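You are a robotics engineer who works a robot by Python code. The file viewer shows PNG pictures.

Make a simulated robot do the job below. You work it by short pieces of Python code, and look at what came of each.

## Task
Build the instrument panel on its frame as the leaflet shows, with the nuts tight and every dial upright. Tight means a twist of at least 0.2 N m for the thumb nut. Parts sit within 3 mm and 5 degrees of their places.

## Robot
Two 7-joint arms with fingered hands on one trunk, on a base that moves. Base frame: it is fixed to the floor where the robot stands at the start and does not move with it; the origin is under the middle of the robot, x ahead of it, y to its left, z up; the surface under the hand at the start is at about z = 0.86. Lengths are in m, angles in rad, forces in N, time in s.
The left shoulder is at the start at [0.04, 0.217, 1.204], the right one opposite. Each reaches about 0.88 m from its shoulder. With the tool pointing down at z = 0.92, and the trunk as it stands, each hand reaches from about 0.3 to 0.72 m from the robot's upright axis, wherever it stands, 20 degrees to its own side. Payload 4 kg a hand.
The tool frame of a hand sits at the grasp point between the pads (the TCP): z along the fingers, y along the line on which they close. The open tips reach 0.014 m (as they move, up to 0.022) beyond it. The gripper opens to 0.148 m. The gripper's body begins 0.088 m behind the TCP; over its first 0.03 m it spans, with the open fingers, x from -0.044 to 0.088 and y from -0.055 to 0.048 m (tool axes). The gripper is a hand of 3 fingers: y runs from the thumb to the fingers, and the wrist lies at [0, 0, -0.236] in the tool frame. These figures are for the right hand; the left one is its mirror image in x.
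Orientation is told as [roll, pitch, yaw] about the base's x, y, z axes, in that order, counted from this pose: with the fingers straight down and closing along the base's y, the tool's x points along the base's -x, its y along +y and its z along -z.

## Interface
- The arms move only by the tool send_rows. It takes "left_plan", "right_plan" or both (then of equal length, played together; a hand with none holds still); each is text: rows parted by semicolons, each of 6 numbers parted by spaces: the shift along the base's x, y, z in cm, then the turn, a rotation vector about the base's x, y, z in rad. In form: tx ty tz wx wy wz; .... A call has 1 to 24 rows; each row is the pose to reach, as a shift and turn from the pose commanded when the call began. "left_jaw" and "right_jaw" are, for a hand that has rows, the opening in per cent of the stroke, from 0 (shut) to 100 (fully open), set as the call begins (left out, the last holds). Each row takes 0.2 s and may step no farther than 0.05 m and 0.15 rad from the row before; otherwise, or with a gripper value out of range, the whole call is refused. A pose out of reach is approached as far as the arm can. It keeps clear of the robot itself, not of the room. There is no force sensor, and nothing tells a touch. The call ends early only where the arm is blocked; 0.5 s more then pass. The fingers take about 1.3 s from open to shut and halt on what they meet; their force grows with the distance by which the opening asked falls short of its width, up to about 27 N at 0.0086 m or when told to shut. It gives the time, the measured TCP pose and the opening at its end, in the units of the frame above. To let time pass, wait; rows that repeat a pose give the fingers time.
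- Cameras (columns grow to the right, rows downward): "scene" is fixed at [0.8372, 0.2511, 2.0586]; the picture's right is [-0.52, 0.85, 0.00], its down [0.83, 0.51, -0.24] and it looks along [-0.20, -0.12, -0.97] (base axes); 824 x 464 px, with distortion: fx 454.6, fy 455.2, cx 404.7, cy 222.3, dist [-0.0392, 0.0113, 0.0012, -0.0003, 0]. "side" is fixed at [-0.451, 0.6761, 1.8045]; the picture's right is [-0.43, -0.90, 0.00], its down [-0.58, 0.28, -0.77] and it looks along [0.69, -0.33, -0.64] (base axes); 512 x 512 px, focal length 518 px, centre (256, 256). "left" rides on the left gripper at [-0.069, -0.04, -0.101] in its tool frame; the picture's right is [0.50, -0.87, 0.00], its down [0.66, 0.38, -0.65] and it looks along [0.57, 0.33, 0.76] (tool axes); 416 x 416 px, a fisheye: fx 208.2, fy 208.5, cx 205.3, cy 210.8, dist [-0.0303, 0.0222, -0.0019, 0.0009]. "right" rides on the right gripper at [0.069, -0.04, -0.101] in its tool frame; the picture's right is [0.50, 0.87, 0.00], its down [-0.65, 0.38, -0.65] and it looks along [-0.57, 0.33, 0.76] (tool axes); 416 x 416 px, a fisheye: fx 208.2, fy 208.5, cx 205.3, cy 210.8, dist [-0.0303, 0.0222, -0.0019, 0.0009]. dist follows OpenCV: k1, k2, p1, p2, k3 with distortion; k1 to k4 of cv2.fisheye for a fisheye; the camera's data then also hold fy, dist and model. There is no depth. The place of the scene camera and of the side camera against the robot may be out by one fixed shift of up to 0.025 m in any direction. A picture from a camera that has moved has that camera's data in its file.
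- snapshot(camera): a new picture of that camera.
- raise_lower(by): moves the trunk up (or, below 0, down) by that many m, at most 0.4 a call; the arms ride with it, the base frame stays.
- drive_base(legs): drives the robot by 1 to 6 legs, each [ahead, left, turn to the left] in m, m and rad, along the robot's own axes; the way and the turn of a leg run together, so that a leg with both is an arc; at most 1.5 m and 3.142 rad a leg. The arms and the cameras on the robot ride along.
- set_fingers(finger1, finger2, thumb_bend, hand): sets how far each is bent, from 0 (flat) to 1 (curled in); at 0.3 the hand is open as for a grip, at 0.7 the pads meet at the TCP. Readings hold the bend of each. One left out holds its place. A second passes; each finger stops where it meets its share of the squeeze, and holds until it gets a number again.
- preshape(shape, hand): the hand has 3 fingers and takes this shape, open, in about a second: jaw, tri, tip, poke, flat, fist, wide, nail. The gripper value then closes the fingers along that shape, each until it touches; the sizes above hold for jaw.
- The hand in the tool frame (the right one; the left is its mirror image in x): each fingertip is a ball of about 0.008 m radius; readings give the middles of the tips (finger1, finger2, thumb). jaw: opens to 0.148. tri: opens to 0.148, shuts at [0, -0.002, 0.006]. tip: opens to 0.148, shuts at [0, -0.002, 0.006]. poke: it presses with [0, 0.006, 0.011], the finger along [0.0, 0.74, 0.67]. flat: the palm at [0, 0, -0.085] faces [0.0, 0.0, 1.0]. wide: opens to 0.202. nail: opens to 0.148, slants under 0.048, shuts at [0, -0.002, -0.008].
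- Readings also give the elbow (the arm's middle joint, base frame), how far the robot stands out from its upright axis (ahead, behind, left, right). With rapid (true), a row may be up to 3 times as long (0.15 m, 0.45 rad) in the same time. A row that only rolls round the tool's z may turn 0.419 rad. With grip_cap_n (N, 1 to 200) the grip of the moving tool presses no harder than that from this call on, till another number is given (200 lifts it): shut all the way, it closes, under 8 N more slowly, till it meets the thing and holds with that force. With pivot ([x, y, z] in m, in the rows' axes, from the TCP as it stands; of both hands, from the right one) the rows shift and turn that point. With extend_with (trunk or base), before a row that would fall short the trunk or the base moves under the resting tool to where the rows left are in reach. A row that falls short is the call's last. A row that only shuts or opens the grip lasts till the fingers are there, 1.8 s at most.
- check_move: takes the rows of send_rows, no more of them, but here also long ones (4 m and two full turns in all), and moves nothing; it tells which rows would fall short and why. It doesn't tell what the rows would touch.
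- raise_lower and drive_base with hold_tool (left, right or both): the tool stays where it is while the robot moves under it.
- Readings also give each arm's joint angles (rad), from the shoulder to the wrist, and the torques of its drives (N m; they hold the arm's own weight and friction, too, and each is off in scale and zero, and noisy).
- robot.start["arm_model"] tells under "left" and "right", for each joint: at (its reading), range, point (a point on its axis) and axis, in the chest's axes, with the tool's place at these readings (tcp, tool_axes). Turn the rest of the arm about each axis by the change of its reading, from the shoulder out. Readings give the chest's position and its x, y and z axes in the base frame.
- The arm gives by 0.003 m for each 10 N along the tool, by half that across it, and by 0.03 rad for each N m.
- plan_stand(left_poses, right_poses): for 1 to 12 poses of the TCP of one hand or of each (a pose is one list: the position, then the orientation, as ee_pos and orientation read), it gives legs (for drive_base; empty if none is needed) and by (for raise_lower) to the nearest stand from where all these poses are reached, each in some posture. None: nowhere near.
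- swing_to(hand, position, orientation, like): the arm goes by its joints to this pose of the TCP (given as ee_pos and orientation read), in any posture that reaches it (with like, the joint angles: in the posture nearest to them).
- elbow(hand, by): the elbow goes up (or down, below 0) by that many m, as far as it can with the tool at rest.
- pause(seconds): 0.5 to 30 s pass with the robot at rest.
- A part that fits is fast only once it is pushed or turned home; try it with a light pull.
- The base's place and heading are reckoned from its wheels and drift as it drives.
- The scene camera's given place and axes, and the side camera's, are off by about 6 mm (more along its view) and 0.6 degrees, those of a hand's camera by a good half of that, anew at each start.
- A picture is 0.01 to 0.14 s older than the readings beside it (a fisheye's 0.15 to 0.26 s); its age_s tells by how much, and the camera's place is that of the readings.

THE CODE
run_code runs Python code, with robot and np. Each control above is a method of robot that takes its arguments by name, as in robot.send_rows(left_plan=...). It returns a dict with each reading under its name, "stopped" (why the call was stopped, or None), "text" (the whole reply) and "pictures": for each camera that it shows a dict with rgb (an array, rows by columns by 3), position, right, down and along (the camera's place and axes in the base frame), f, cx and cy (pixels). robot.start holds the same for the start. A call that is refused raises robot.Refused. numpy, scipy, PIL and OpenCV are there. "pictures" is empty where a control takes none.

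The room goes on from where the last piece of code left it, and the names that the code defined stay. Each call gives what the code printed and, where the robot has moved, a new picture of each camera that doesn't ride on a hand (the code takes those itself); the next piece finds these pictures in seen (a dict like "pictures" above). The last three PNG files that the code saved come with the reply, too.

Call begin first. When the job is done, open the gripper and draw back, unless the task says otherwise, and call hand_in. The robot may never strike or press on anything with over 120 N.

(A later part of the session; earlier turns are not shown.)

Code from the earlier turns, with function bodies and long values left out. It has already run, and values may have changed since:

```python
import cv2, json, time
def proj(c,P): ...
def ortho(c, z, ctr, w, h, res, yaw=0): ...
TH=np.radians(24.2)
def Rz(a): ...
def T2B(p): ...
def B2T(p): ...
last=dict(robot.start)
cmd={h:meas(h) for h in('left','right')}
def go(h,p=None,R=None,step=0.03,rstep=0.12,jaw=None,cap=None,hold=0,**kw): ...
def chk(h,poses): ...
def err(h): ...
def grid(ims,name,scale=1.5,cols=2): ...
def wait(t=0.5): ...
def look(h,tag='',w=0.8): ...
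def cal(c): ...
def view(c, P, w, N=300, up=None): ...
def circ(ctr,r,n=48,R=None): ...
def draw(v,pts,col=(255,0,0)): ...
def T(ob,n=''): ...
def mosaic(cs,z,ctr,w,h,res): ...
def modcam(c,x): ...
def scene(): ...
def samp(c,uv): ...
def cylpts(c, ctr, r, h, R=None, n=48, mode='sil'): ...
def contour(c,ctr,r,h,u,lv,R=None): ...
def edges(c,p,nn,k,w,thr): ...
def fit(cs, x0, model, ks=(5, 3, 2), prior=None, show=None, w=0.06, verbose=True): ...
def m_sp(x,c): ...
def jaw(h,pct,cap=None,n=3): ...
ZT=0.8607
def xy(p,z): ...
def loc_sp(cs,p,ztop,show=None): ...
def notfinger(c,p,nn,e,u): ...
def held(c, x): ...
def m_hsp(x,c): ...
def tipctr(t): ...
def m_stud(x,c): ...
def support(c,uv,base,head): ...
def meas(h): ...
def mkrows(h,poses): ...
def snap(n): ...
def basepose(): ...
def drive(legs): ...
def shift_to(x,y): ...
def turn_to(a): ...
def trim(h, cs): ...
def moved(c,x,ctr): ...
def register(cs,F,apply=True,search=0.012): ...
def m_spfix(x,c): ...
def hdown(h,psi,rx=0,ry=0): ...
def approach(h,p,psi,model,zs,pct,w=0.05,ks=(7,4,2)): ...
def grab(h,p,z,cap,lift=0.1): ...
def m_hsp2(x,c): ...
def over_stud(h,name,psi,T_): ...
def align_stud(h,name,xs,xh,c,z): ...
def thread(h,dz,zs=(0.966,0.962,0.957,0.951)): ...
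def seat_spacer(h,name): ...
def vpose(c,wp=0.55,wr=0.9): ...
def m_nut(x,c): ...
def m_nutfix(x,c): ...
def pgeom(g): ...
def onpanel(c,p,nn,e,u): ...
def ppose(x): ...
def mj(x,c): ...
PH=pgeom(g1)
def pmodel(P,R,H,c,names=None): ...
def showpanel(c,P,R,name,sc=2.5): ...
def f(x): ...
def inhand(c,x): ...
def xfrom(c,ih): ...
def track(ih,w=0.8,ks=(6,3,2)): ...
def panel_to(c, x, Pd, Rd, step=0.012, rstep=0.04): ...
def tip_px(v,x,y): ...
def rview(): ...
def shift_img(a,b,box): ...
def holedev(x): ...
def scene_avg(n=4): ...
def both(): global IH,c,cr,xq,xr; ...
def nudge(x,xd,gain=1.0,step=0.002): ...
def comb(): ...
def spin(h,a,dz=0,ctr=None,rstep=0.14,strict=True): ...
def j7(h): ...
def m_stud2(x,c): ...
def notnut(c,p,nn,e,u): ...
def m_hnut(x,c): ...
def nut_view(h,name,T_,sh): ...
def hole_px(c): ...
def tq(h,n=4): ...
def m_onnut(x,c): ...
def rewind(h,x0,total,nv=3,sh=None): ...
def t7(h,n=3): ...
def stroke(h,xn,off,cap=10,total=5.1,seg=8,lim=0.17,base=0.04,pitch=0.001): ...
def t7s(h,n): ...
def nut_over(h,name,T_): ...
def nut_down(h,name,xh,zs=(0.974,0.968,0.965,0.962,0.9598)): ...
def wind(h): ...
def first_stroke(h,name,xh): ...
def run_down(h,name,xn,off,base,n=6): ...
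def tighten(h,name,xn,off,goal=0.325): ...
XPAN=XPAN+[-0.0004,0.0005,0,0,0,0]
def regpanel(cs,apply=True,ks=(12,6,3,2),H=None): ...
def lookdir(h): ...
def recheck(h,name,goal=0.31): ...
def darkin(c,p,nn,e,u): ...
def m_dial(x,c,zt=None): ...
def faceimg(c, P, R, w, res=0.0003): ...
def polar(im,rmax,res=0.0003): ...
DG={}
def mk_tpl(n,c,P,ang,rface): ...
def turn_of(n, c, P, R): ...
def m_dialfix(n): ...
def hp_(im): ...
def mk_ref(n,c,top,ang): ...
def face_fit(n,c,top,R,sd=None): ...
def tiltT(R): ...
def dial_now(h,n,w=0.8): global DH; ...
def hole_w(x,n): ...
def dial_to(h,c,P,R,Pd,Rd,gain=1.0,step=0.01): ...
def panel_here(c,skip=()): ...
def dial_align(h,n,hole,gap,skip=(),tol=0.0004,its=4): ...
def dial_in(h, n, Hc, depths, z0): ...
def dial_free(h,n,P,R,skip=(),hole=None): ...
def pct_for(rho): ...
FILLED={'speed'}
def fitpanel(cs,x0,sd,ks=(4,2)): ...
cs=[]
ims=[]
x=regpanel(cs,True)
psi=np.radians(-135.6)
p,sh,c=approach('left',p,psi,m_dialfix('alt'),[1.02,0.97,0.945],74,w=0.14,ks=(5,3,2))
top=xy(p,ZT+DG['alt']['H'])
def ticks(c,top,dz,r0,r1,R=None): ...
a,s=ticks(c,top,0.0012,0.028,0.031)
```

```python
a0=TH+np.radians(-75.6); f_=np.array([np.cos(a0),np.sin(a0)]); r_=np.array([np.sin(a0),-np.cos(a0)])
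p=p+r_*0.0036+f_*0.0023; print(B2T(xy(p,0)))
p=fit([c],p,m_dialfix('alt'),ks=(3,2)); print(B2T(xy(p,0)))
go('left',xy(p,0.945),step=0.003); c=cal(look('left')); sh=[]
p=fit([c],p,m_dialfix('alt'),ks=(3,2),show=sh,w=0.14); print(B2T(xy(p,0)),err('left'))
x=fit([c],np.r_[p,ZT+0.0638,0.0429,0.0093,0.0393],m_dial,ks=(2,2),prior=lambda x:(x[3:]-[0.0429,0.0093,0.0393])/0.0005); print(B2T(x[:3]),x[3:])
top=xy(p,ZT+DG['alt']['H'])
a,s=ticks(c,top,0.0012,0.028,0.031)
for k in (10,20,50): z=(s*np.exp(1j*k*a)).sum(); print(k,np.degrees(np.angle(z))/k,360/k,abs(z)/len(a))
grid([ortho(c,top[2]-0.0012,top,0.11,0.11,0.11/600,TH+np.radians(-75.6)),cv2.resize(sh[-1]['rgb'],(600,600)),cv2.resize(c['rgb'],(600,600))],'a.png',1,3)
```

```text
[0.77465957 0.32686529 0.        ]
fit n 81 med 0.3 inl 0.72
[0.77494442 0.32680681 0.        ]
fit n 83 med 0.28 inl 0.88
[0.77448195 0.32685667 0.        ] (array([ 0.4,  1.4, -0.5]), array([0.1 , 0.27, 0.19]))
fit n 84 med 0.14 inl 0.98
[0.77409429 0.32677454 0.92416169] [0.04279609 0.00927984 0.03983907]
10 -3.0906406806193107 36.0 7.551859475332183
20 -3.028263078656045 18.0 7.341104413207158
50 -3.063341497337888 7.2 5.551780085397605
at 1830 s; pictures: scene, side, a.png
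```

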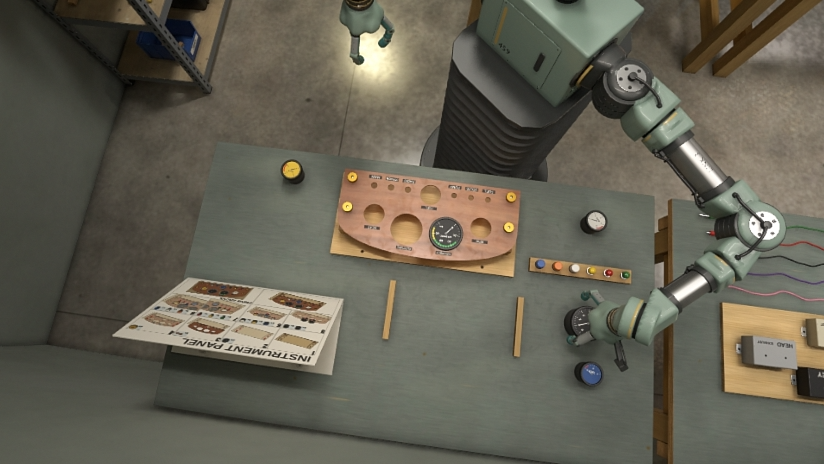

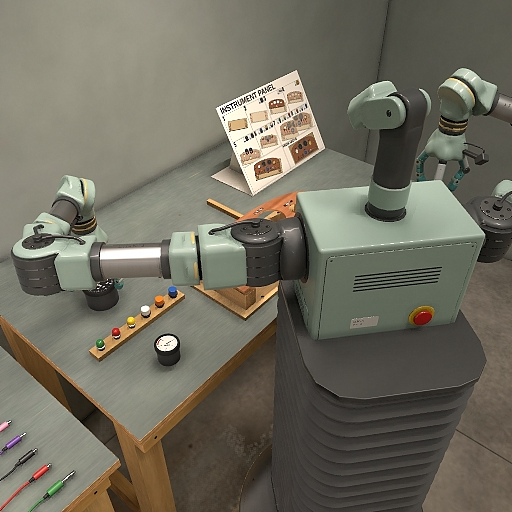

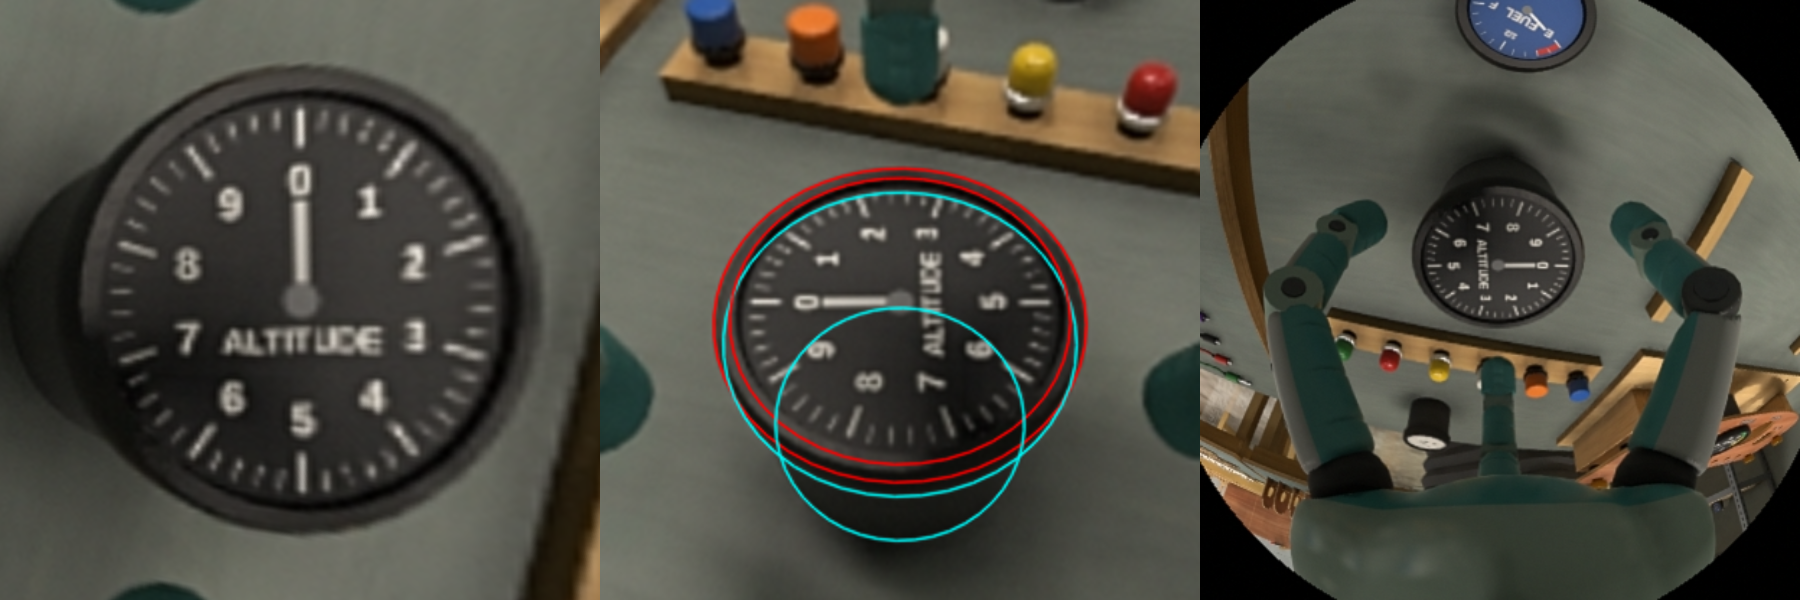

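```python
p=x[:2]; top=x[:3].copy()
go('left',xy(p,top[2]+0.001),step=0.004); c=cal(look('left'))
x=fit([c],x,m_dial,ks=(2,2),prior=lambda x:np.r_[(x[3:]-[0.0429,0.0093,0.0396])/0.0005,(x[2]-top[2])/0.001]); print(B2T(x[:3]),x[3:],err('left'),B2T(c['tcp']))
top=x[:3].copy()
a,s=ticks(c,top,0.0012,0.028,0.031)
for k in (10,20,50): z=(s*np.exp(1j*k*a)).sum(); print(k,np.degrees(np.angle(z))/k,360/k,abs(z)/len(a))
mk_ref('alt',c,top,-75.05)
DH=(c['R'].T@(top-c['tcp']),c['R'].T@Rz(TH+np.radians(-75.05)))
dial_now('left','alt')
jaw('left',0,cap=13,n=4); wait(0.5); c1,P,R=dial_now('left','alt')
go('left',cmd['left'][0]+[0,0,0.012],step=0.004); c2,P,R=dial_now('left','alt'); wait(2); c2,P,R=dial_now('left','alt')
grid([c,c2],'a.png')
```

```text
fit n 83 med 0.13 inl 0.92
[0.77353819 0.32687866 0.92428537] [0.04286618 0.00932846 0.03988892] (array([-0.9,  0.3,  0.2]), array([0.1 , 0.27, 0.19])) [0.77359136 0.32680142 0.92509233]
10 -3.0232390874383315 36.0 7.586066789908344
20 -2.9114227351993094 18.0 7.231507121474934
50 -2.9145192553942287 7.2 5.345528295335779
dial [0.7735 0.3269 0.9243] [-1.000e-02  4.000e-02 -7.504e+01] q 1.0 in hand [-0.1  0.1  0.7] w 0.1078
dial [0.7732 0.326  0.9244] [ 8.000e-02  2.000e-02 -7.449e+01] q 0.96 in hand [ 0.9 -0.4  0.6] w 0.0793
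dial [0.7736 0.3258 0.9366] [ 2.000e-01 -7.000e-02 -7.443e+01] q 0.97 in hand [ 0.9 -0.5  0.7] w 0.0798
dial [0.7736 0.3258 0.9366] [  0.2   -0.08 -74.43] q 0.97 in hand [ 0.9 -0.5  0.8] w 0.0798
at 1842 s; pictures: scene, side, a.png
```

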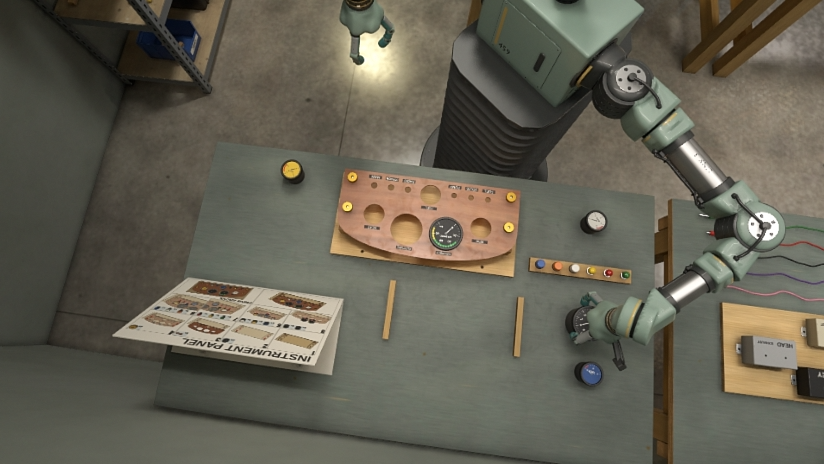

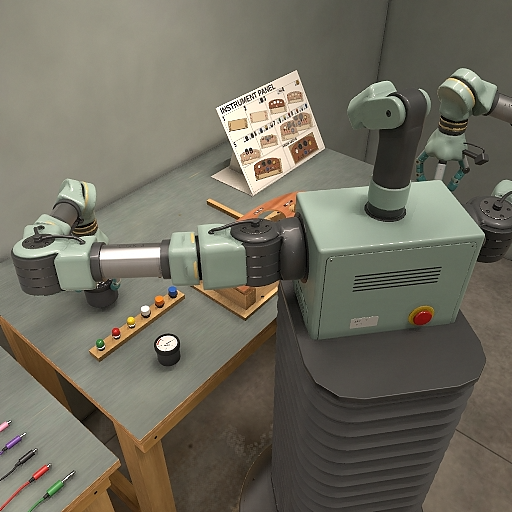

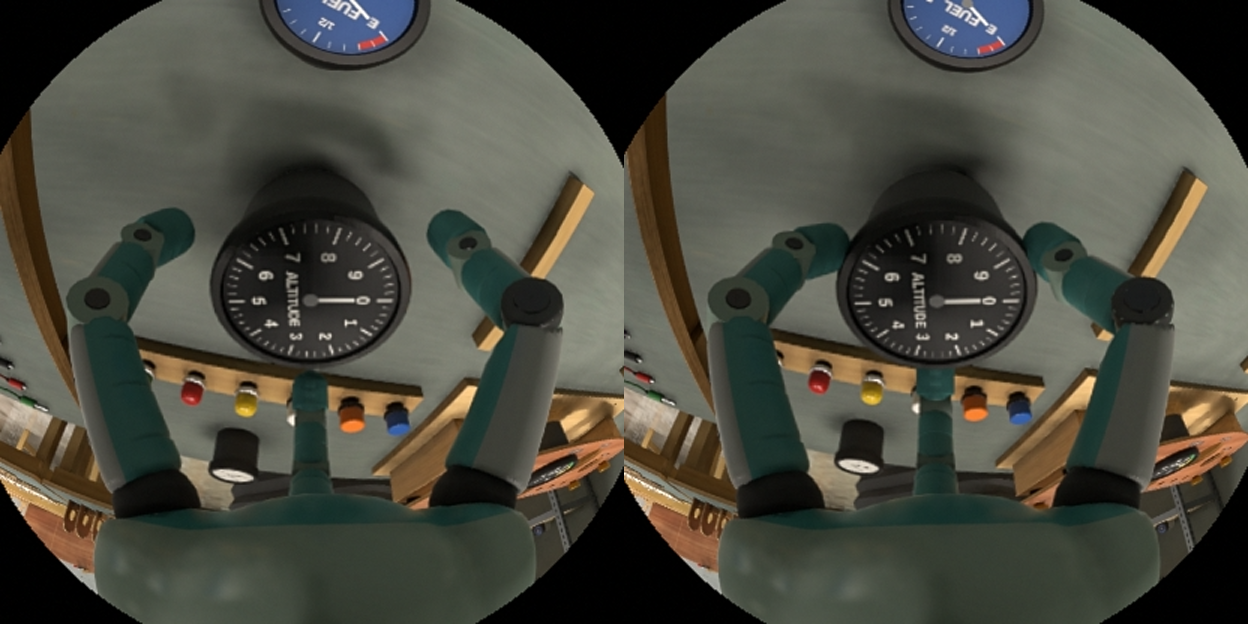

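```python
go('left',xy(cmd['left'][0],1.05),step=0.015)
c,P,R=dial_now('left','alt')
Hc,HR=hole_w(XPAN,'alt')
Rt=HR@DH[1].T; pt=Hc+[0,0,0.0638+0.04]-Rt@DH[0]
print(chk('left',[(pt,Rt)]))
go('left',pt,Rt,step=0.02,rstep=0.07)
c,P,R,Hc,v=dial_align('left','alt','alt',0.012,tuple(FILLED)+('alt',),its=3); print(j7('left'))
grid([v,cv2.resize(c['rgb'],(700,700))],'a.png',1)
```

```text
dial [0.7739 0.3256 1.0495] [  0.16  -0.19 -74.36] q 0.97 in hand [ 0.9 -0.5  0.8] w 0.0798
every row is in reach
left fingertips at the last pose, as now bent (base frame): [[0.556, 0.121, 1.042], [0.623, 0.071, 1.041], [0.632, 0.154, 1.041]]
dial [ 0.6023 -0.1485  1.0455] [-0.44  0.07 -0.23] q 0.95 in hand [ 0.8 -1.1  1. ] w 0.0798
fit n 93 med 0.16 inl 0.94
hole [ 0.  -0.2 -1.2] foot to hole [ -1.03  -0.3  -40.4 ] turn [-0.45  0.07 -0.06]
dial [ 0.6019 -0.1485  1.018 ] [-0.46  0.05  0.01] q 0.95 in hand [ 0.8 -1.1  1. ] w 0.0798
fit n 84 med 0.13 inl 0.89
hole [-0.3  0.4 -0.7] foot to hole [ -0.99   0.28 -12.48] turn [-0.46  0.05  0.18]
dial [ 0.6018 -0.1489  1.0169] [ 0.09 -0.03  0.  ] q 0.95 in hand [ 0.8 -1.1  1. ] w 0.0798
fit n 85 med 0.14 inl 0.92
hole [-0.5 -0.3 -0.8] foot to hole [ -0.48  -0.19 -11.33] turn [ 0.09 -0.03  0.19]
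1.552
at 1857 s; pictures: scene, side, a.png
```

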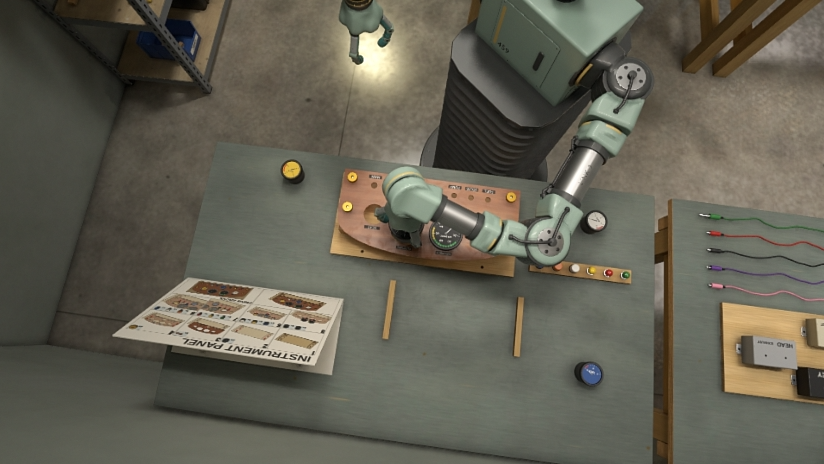

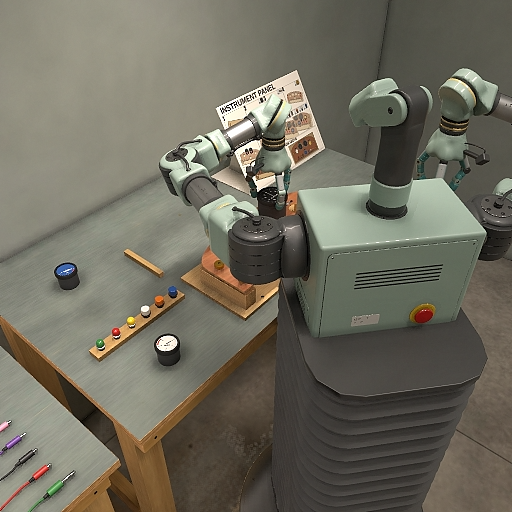

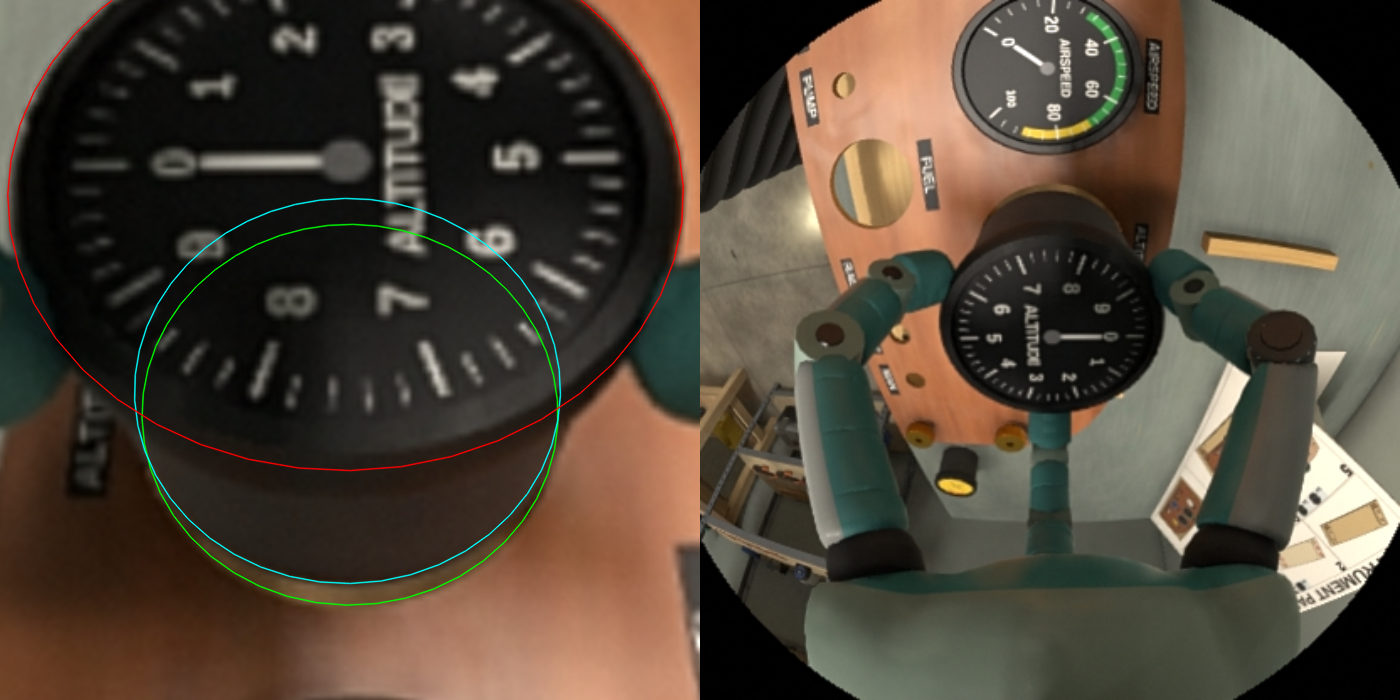

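```python
SK=tuple(FILLED)+('alt',)
c,P,R,Hc,v=dial_align('left','alt','alt',0.003,SK,its=3)
z0=(P-R[:,2]*0.0638-Hc)[2]; print(z0)
c,P,R,ok=dial_in('left','alt',Hc,[0.001,0.004,0.008,0.02,0.035],z0)
grid([v,cv2.resize(c['rgb'],(700,700))],'a.png',1)
```

```text
dial [ 0.6004 -0.1487  1.0183] [ 0.11 -0.   -0.05] q 0.95 in hand [ 0.8 -1.1  1. ] w 0.0798
fit n 80 med 0.15 inl 0.92
hole [-1.2  0.6 -0.4] foot to hole [  0.22   0.6  -12.35] turn [ 0.11 -0.    0.19]
dial [ 0.6013 -0.1485  1.0085] [ 0.12 -0.05 -0.47] q 0.95 in hand [ 0.8 -1.1  1. ] w 0.0798
fit n 81 med 0.13 inl 0.91
hole [-0.6 -0.6 -0.5] foot to hole [-0.08 -0.82 -2.78] turn [ 0.12 -0.04 -0.27]
dial [ 0.6005 -0.1495  1.0091] [ 0.03  0.39 -0.04] q 0.95 in hand [ 0.8 -1.1  1. ] w 0.0798
fit n 80 med 0.12 inl 0.9
hole [-0.4 -0.3 -0.3] foot to hole [ 0.9   0.98 -3.06] turn [0.03 0.39 0.17]
0.0030619771225537384
dial [ 0.6012 -0.1479  1.0044] [-0.05 -0.33 -0.18] q 0.94 in hand [ 0.6 -1.2  1. ] w 0.0798
  depth 0.001 slip 0.25 rot 0.26 dtorque [0.0, 0.0, 0.0, 0.1, 0.0, 0.0, -0.0]
dial [ 0.6014 -0.1486  1.0024] [-0.37 -0.45  0.04] q 0.95 in hand [ 0.6 -1.2  0.9] w 0.0766
  depth 0.004 slip 0.26 rot 0.26 dtorque [-1.9, 0.9, -1.2, 0.1, 0.2, 0.4, 0.0]
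dial [ 0.6018 -0.1484  0.9972] [-0.   -0.46 -0.  ] q 0.94 in hand [ 0.5 -1.3  1.1] w 0.0766
  depth 0.008 slip 0.38 rot 0.42 dtorque [-0.2, 0.3, 0.0, 0.3, 0.0, 0.0, 0.0]
dial [ 0.6016 -0.1482  0.9855] [-0.07 -0.26  0.14] q 0.93 in hand [ 0.3 -1.3  1.4] w 0.0745
  depth 0.02 slip 0.67 rot 0.32 dtorque [-0.4, 0.9, -0.4, 0.1, 0.0, 0.2, 0.0]
dial [ 0.6017 -0.1483  0.9696] [ 0.29 -0.44  0.49] q 0.93 in hand [ 0.7 -1.2  1.7] w 0.0743
  depth 0.035 slip 0.7 rot 0.85 dtorque [-0.6, 0.4, -0.4, 0.5, 0.2, 0.3, 0.0]
at 1876 s; pictures: scene, side, a.png
```

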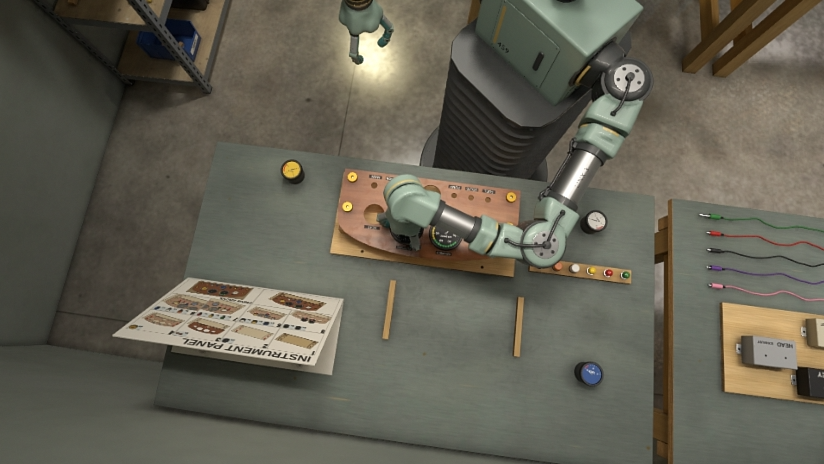

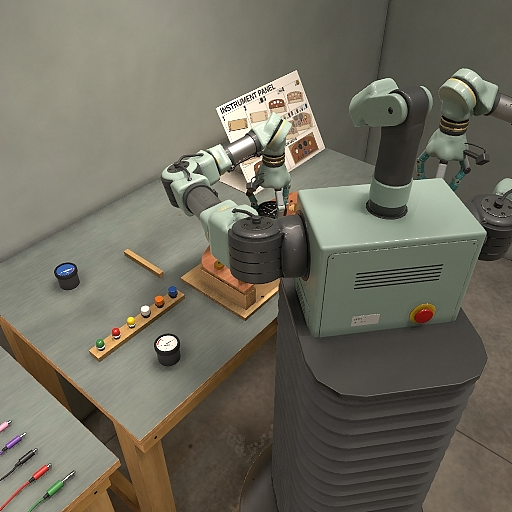

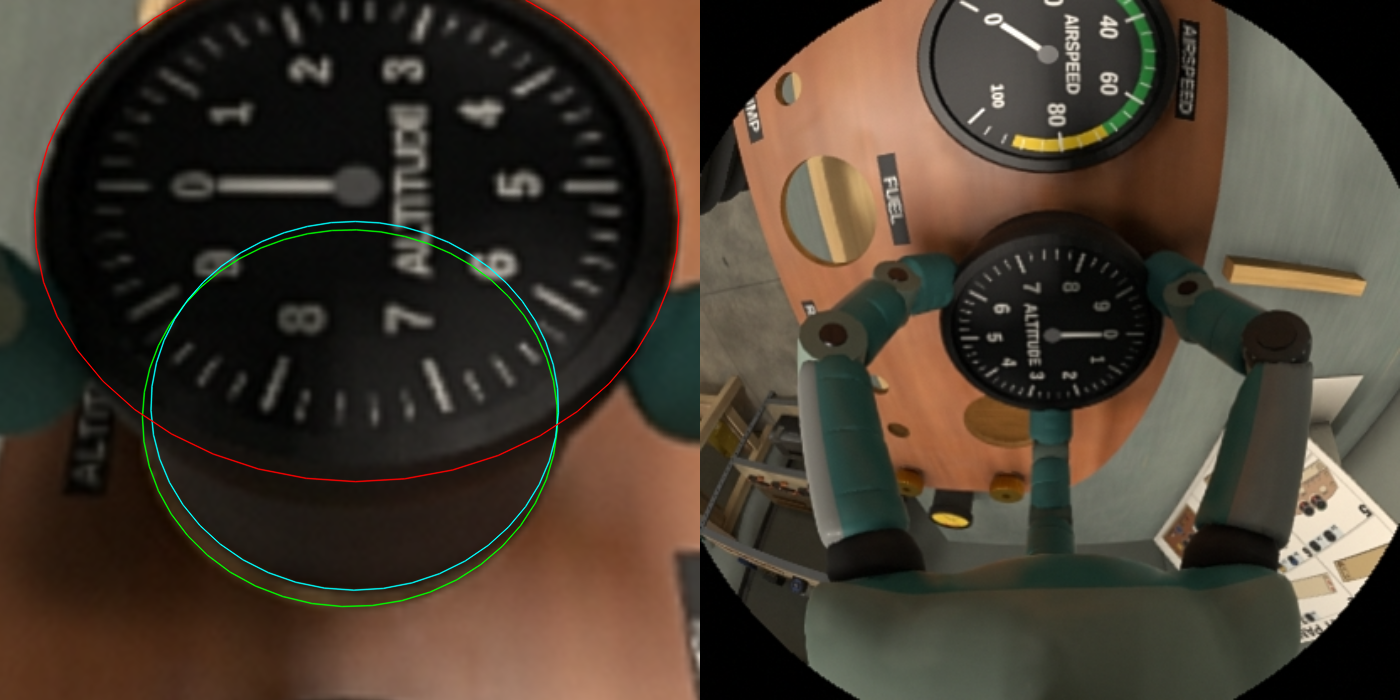

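```python
t0=tq('left',2)
for z in (0.964,0.9595):
    go('left',xy(cmd['left'][0],z),step=0.002); c,P,R=dial_now('left','alt'); print(B2T(c['tcp']),(tq('left',2)-t0).round(1))
c,P,R=dial_free('left','alt',P,R,SK)
grid([view(c,P,0.13,700),cv2.resize(c['rgb'],(700,700))],'a.png',1)
```

```text
dial [ 0.6015 -0.1481  0.9623] [ 0.34 -0.51  0.31] q 0.93 in hand [ 0.6 -1.2  1.7] w 0.0743
[ 0.6001648  -0.14816336  0.96396853] [-0.1  0.5 -0.1 -0.  -0.1  0.   0. ]
dial [ 0.6015 -0.1485  0.9576] [ 0.35 -0.58  0.1 ] q 0.93 in hand [ 0.6 -1.2  1.7] w 0.0744
[ 0.60013725 -0.14861429  0.95934495] [-0.1  0.6 -0.2 -0.  -0.1  0.   0. ]
fit n 75 med 0.14 inl 0.92
dial to hole [ 0.39  0.68 16.16] [ 0.37 -0.56  0.3 ] q 0.93
at 1883 s; pictures: scene, side, a.png
```

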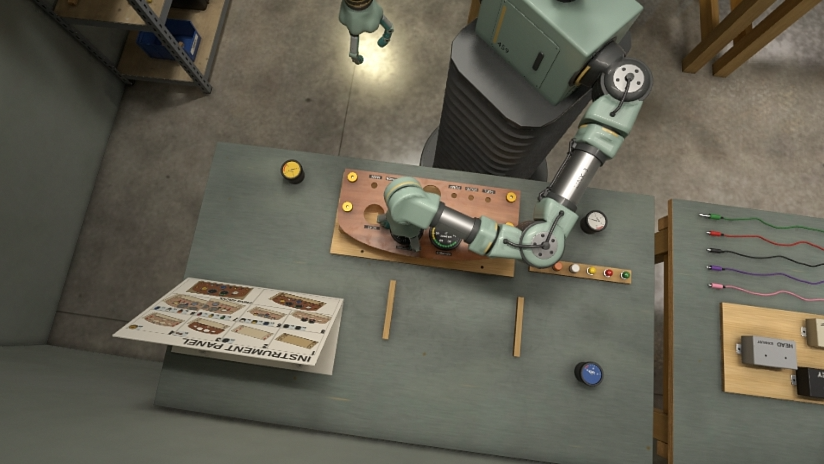

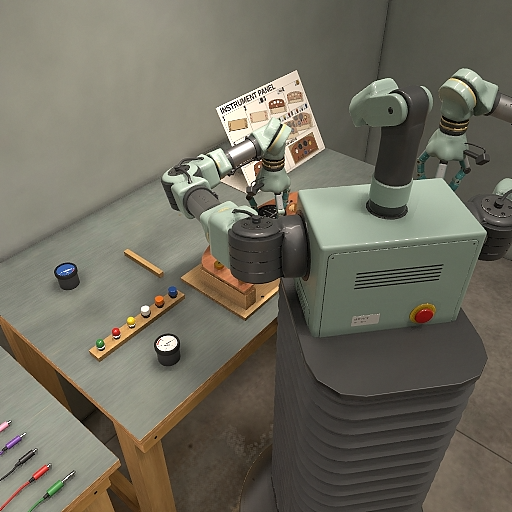

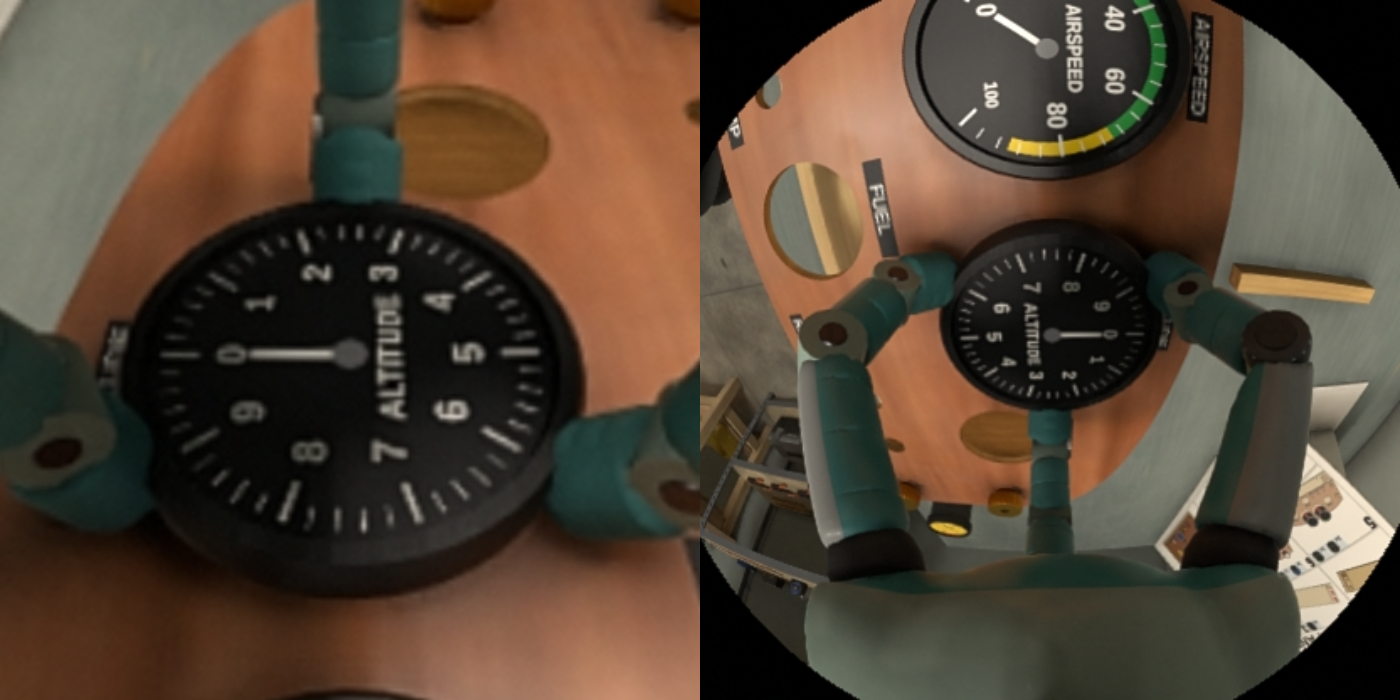

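```python
go('left',cmd['left'][0]-[0,0,0.001],step=0.001)
for cap in (6,3,2,1):
    jaw('left',0,cap=cap,n=4); c,P,R=dial_free('left','alt',P,R,SK); print(cap,last['left_width'])
    if P[2]<0.953: break
grid([view(c,P,0.13,700),cv2.resize(c['rgb'],(700,700))],'a.png',1)
```

```text
fit n 73 med 0.15 inl 0.9
dial to hole [ 0.36  0.85 14.83] [ 0.2  -0.13  0.5 ] q 0.93
6 0.0756
fit n 73 med 0.15 inl 0.92
dial to hole [ 0.41  0.69 14.27] [ 0.14 -0.51  0.54] q 0.94
3 0.0766
fit n 74 med 0.17 inl 0.92
dial to hole [ 0.28  0.9  14.12] [-0.49 -0.01  0.59] q 0.94
2 0.077
fit n 73 med 0.16 inl 0.95
dial to hole [ 0.63  1.05 11.15] [5.15 5.12 0.27] q 0.47
1 0.0783
at 1891 s; pictures: scene, side, a.png
```

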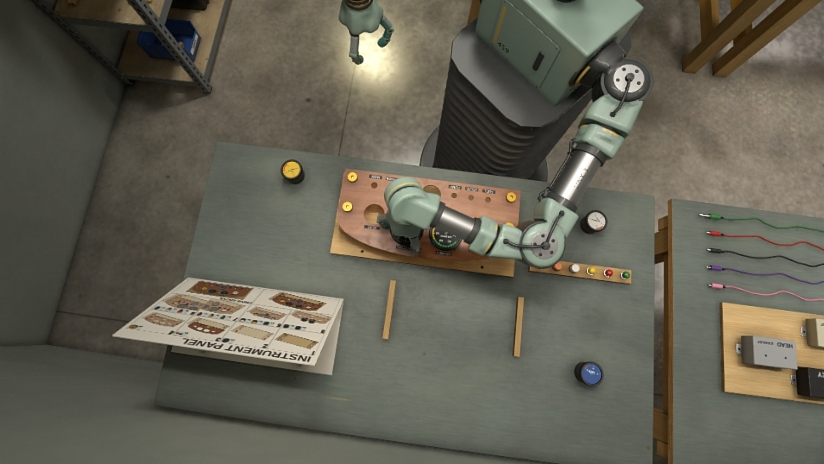

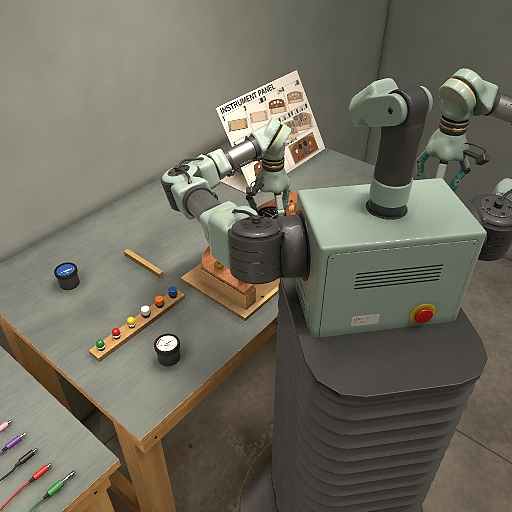

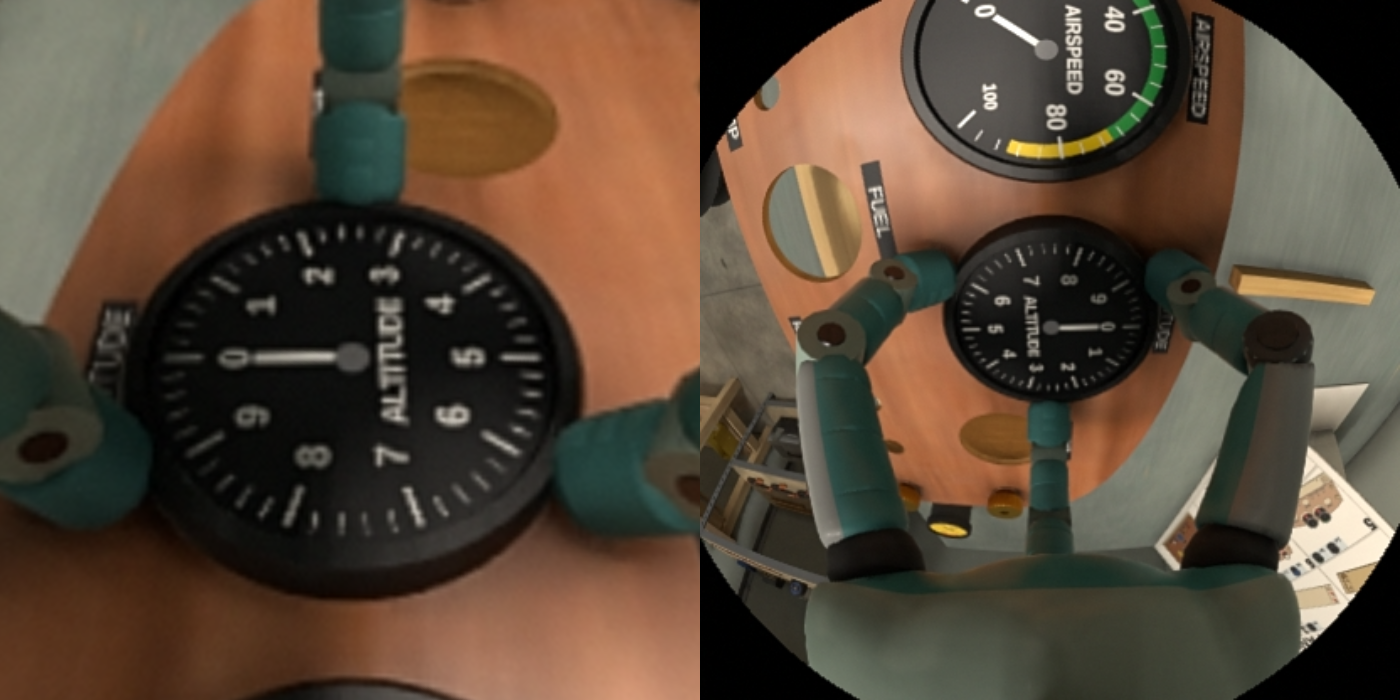

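```python
jaw('left',66,n=4); go('left',cmd['left'][0]+[0,0,0.012],step=0.004)
Hc,HR=hole_w(XPAN,'alt')
c,P,R=dial_free('left','alt',Hc+[0,0,0.0088],HR,SK)
c,P,R=dial_free('left','alt',P,R,SK); print(B2T(P))
grid([view(c,P,0.13,700),cv2.resize(c['rgb'],(700,700))],'a.png',1)
```

```text
fit n 84 med 0.15 inl 0.93
dial to hole [0.26 0.62 8.96] [-0.18  0.04  0.63] q 0.95
fit n 84 med 0.12 inl 0.94
dial to hole [0.24 0.67 9.33] [-0.2   0.03  0.63] q 0.95
[ 0.60167243 -0.1480688   0.95085428]
at 1895 s; pictures: scene, side, a.png
```

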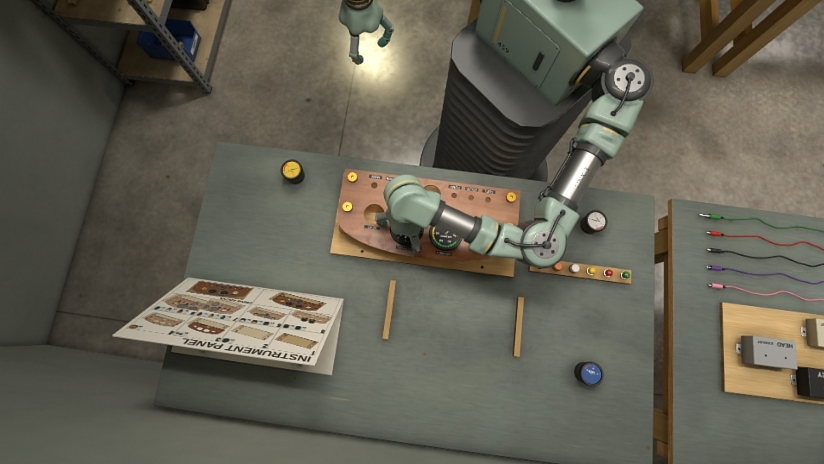

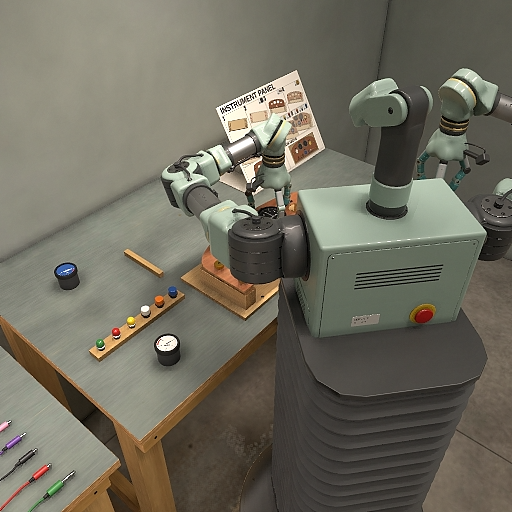

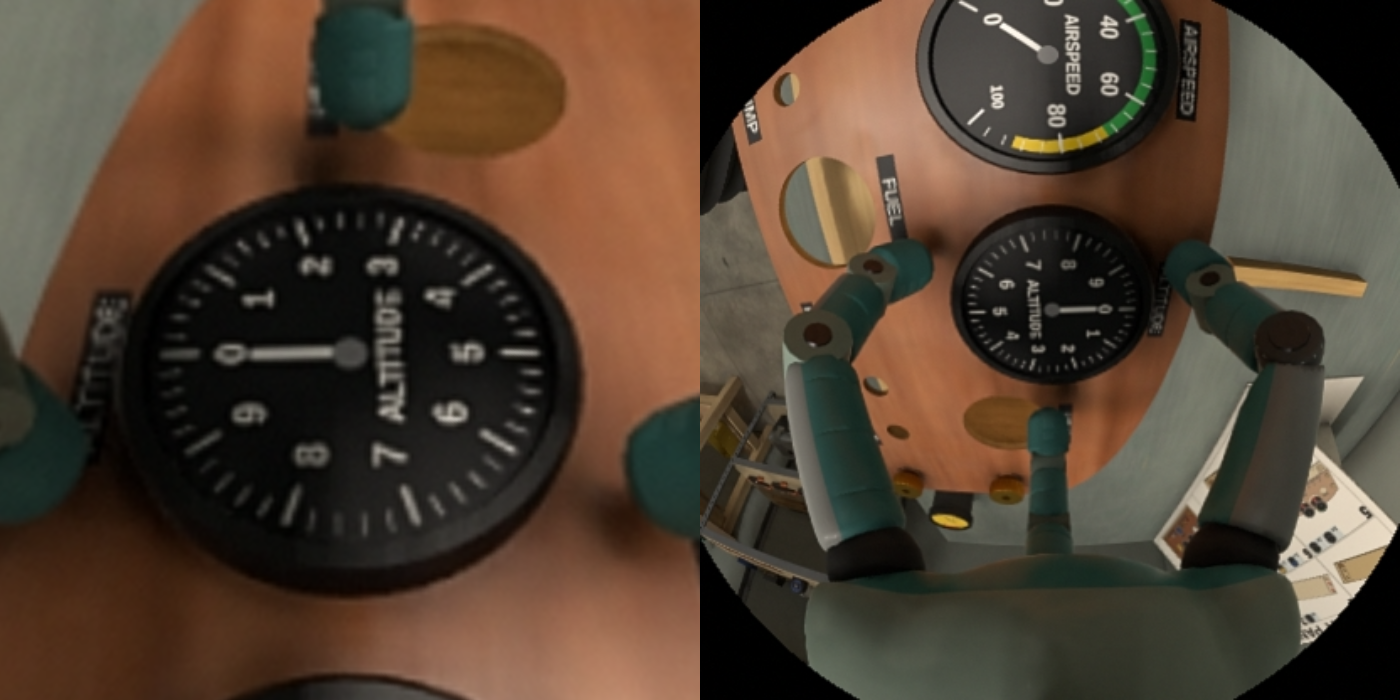

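```python
def press_dial(h,n,P,R,skip,hole,rho,depths=(0.001,0.003,0.005)):
    zc=P[2]+0.0165
    go(h,xy(P,zc+0.008),step=0.004); jaw(h,pct_for(rho),cap=200,n=4); go(h,xy(P,zc+0.002),step=0.002); t0=tq(h,2)
    for d in depths:
        go(h,xy(P,zc-d),step=0.001); t=tq(h,2); print(d,err(h)[0],(t-t0).round(1))
    go(h,xy(P,zc+0.008),step=0.003); jaw(h,pct_for(DG[n]['rb']+0.016),n=4)
    return dial_free(h,n,P,R,skip,hole)
c,P,R=press_dial('left','alt',P,R,SK,'alt',0.039)
go('left',xy(P,0.9585),step=0.003); jaw('left',0,cap=8,n=4); t0=tq('left',2); c,P,R=dial_free('left','alt',P,R,SK)
for i in range(3):
    go('left',cmd['left'][0]+[0,0,0.001],step=0.001); c,P,R=dial_free('left','alt',P,R,SK); print(B2T(c['tcp']),last['left_width'],(tq('left',2)-t0).round(1))
    if P[2]>0.9528: break
```

```text
0.001 [ 0.8 -0.5  0.4] [-2.2  0.8 -1.3 -0.3 -0.   0.1 -0. ]
0.003 [ 1.2 -0.6  2.1] [-3.2  0.6 -2.  -0.4  0.   0.2 -0. ]
0.005 [ 1.  -0.8  4.2] [-5.1  0.4 -3.3 -0.9 -0.2  0.   0. ]
fit n 94 med 0.1 inl 0.93
dial to hole [ 0.13 -0.28  9.46] [-0.48 -0.11  0.61] q 0.95
fit n 75 med 0.14 inl 0.93
dial to hole [0.1  0.11 9.53] [-0.14  0.03  0.69] q 0.94
fit n 72 med 0.09 inl 0.96
dial to hole [0.03 0.02 9.83] [-0.27 -0.04  0.7 ] q 0.94
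[ 0.60129406 -0.14922655  0.9581227 ] 0.0804 [ 0.6  0.3  0.4  0.3 -0.  -0.   0. ]
fit n 75 med 0.13 inl 0.93
dial to hole [0.09 0.   9.75] [-0.52 -0.11  0.7 ] q 0.95
[ 0.60128389 -0.14923611  0.95852748] 0.0804 [ 2.2 -0.3  1.3  0.2 -0.2 -0.3 -0. ]
fit n 78 med 0.13 inl 0.92
dial to hole [0.12 0.04 9.62] [-0.24 -0.07  0.67] q 0.94
[ 0.60129987 -0.14958301  0.95970041] 0.0804 [ 3.6 -0.6  2.2  0.3 -0.3 -0.5  0. ]
at 1921 s; pictures: scene, side
```

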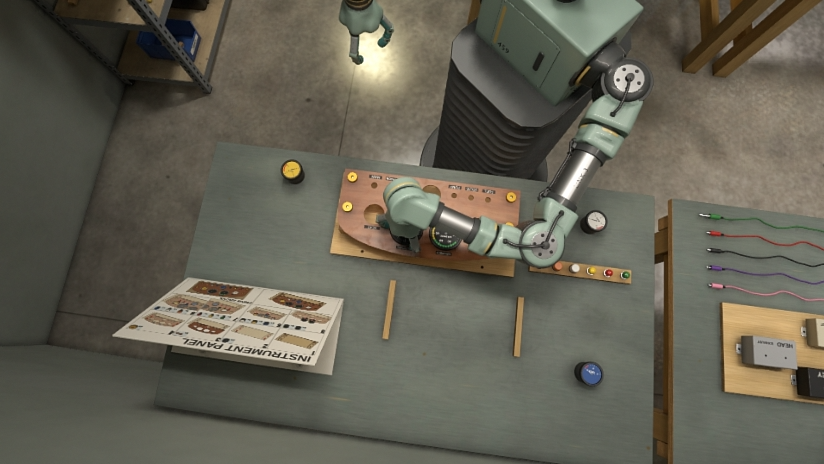

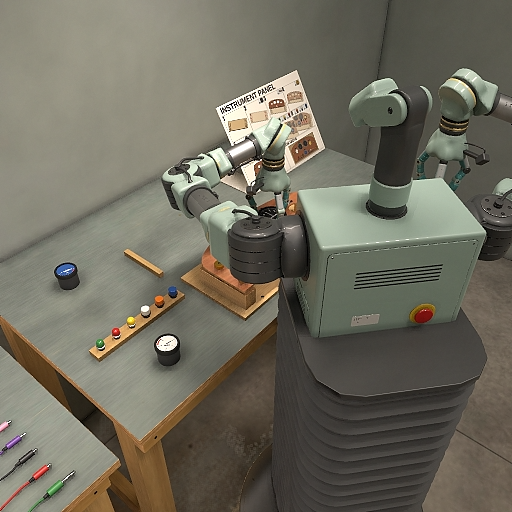

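```python
go('left',cmd['left'][0]-[0,0,0.003],step=0.001); jaw('left',66,n=4); go('left',cmd['left'][0]+[0,0,0.012],step=0.004); go('left',xy(cmd['left'][0],0.995),step=0.01)
c,P,R=dial_free('left','alt',P,R,SK); FILLED.add('alt'); SK=tuple(FILLED); RES={'alt':(P,R)}
Hc,HR=hole_w(XPAN,'speed')
go('left',xy(Hc,0.995),hdown('left',0.0),step=0.02); print(j7('left'))
c,P,R=dial_free('left','speed',Hc+[0,0,0.0088],HR,SK)
c,P,R=press_dial('left','speed',P,R,SK,'speed',0.039)
def pull_dial(h,n,P,R,skip,hole,zg=0.9585,k=3):
    z0=P[2]
    go(h,xy(P,zg),step=0.003); jaw(h,0,cap=8,n=4); t0=tq(h,2); c,P,R=dial_free(h,n,P,R,skip,hole)
    for i in range(k):
        go(h,cmd[h][0]+[0,0,0.001],step=0.001); c,P,R=dial_free(h,n,P,R,skip,hole); print(B2T(c['tcp']).round(4),last[h+'_width'],(tq(h,2)-t0).round(1))
        if P[2]>z0+0.0015: break
    go(h,xy(cmd[h][0],zg),step=0.001); jaw(h,pct_for(DG[n]['rb']+0.014),n=4); go(h,cmd[h][0]+[0,0,0.012],step=0.004); go(h,xy(cmd[h][0],0.99),step=0.01)
    return dial_free(h,n,P,R,skip,hole)
c,P,R=pull_dial('left','speed',P,R,SK,'speed'); RES['speed']=(P,R)
grid([c],'a.png',1.5,1)
```

```text
fit n 102 med 0.14 inl 0.94
dial to hole [0.04 0.03 9.29] [-0.06  0.11  0.69] q 0.95
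2.662
fit n 136 med 0.14 inl 0.95
dial to hole [ 0.1  -0.35  9.04] [ 0.19 -0.1   0.35] q 0.93
0.001 [ 0.5 -1.2  0.7] [-2.2  0.6 -1.2 -0.4 -0.1 -0.1 -0. ]
0.003 [1.8 0.5 1.9] [-3.5  0.7 -2.1 -0.7 -0.   0.   0. ]
0.005 [1.8 0.3 4.2] [-5.1  0.  -3.4 -1.1 -0.1 -0.1  0. ]
fit n 134 med 0.17 inl 0.95
dial to hole [ 0.06 -0.16  9.44] [ 0.27 -0.2   0.43] q 0.94
fit n 128 med 0.15 inl 0.95
dial to hole [ 0.17 -0.23  9.46] [ 0.13 -0.02  0.39] q 0.93
fit n 130 med 0.18 inl 0.95
dial to hole [ 0.17 -0.21  9.51] [ 0.13 -0.05  0.39] q 0.93
[ 0.6027 -0.0492  0.9591] 0.0809 [ 0.9 -0.2  0.6 -0.1 -0.2 -0.1  0. ]
fit n 127 med 0.17 inl 0.97
dial to hole [ 0.1  -0.18  9.58] [ 0.21 -0.06  0.38] q 0.93
[ 0.6029 -0.0487  0.9594] 0.0808 [ 1.7  0.2  1.2  0.  -0.2 -0.  -0. ]
fit n 130 med 0.14 inl 0.96
dial to hole [ 0.15 -0.15  9.72] [0.19 0.02 0.38] q 0.93
[ 0.603  -0.0489  0.9599] 0.0809 [ 2.6 -0.3  1.8 -0.1 -0.5 -0.5 -0. ]
fit n 138 med 0.15 inl 0.94
dial to hole [ 0.14 -0.26  9.12] [ 0.1  -0.13  0.41] q 0.93
at 1962 s; pictures: scene, side, a.png
```

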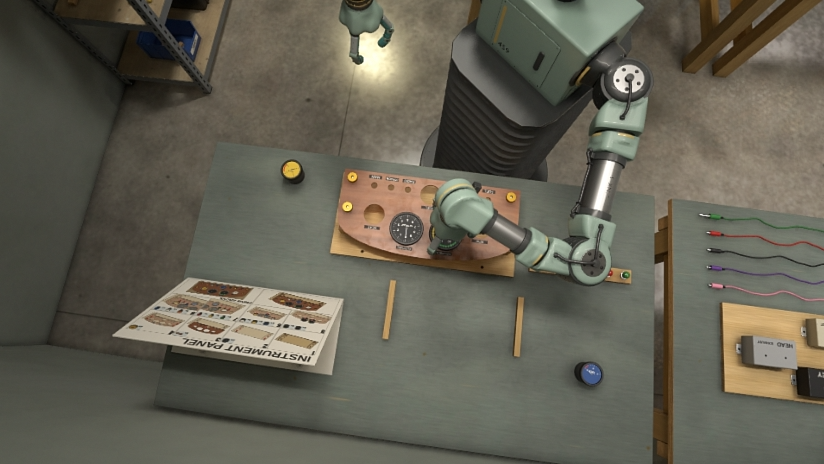

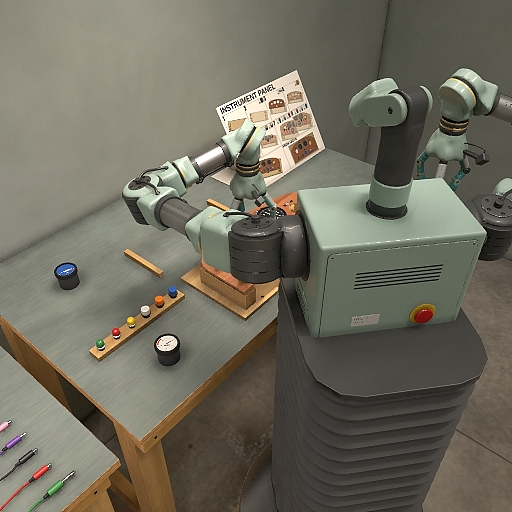

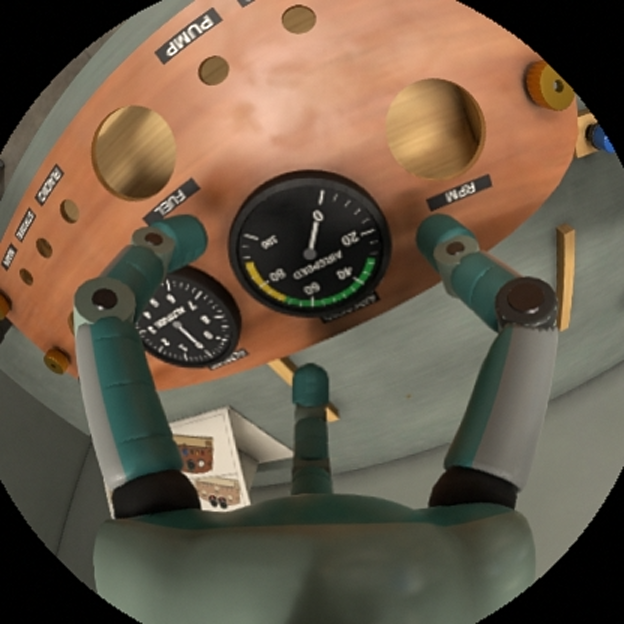

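```python
go('left',xy(cmd['left'][0],1.07),jaw=70)
print(chk('left',[(T2B([0.80,0.30,1.07]),hdown('left',-1.0)),(T2B([0.895,0.346,1.0]),hdown('left',-1.0)),(T2B([0.895,0.346,0.91]),hdown('left',-1.0))]))
go('left',T2B([0.80,0.30,1.07]),hdown('left',-1.0)); go('left',T2B([0.893,0.345,0.99])); c=cal(look('left')); print(j7('left'),err('left'))
DG['fuel']=dict(DG['heat']); DG['rpm']=dict(DG['heat'])
sh=[]; p=fit([c],T2B([0.893,0.345,0])[:2],m_dialfix('fuel'),ks=(7,4,2),show=sh,w=0.11); print(B2T(xy(p,0)))
top=xy(p,ZT+DG['fuel']['H'])
grid([ortho(c,top[2]-0.001,top,0.08,0.08,0.08/600,TH),cv2.resize(sh[0]['rgb'],(600,600)),cv2.resize(c['rgb'],(600,600))],'a.png',1,3)
```

```text
every row is in reach
left fingertips at the last pose, as now bent (base frame): [[0.611, 0.689, 0.903], [0.698, 0.634, 0.904], [0.703, 0.737, 0.903]]
0.414 (array([-0.8,  0.6,  0.2]), array([-0.29,  0.19,  0.32]))
fit n 95 med 0.11 inl 0.95
[0.89298534 0.34514258 0.        ]
at 1970 s; pictures: scene, side, a.png
```

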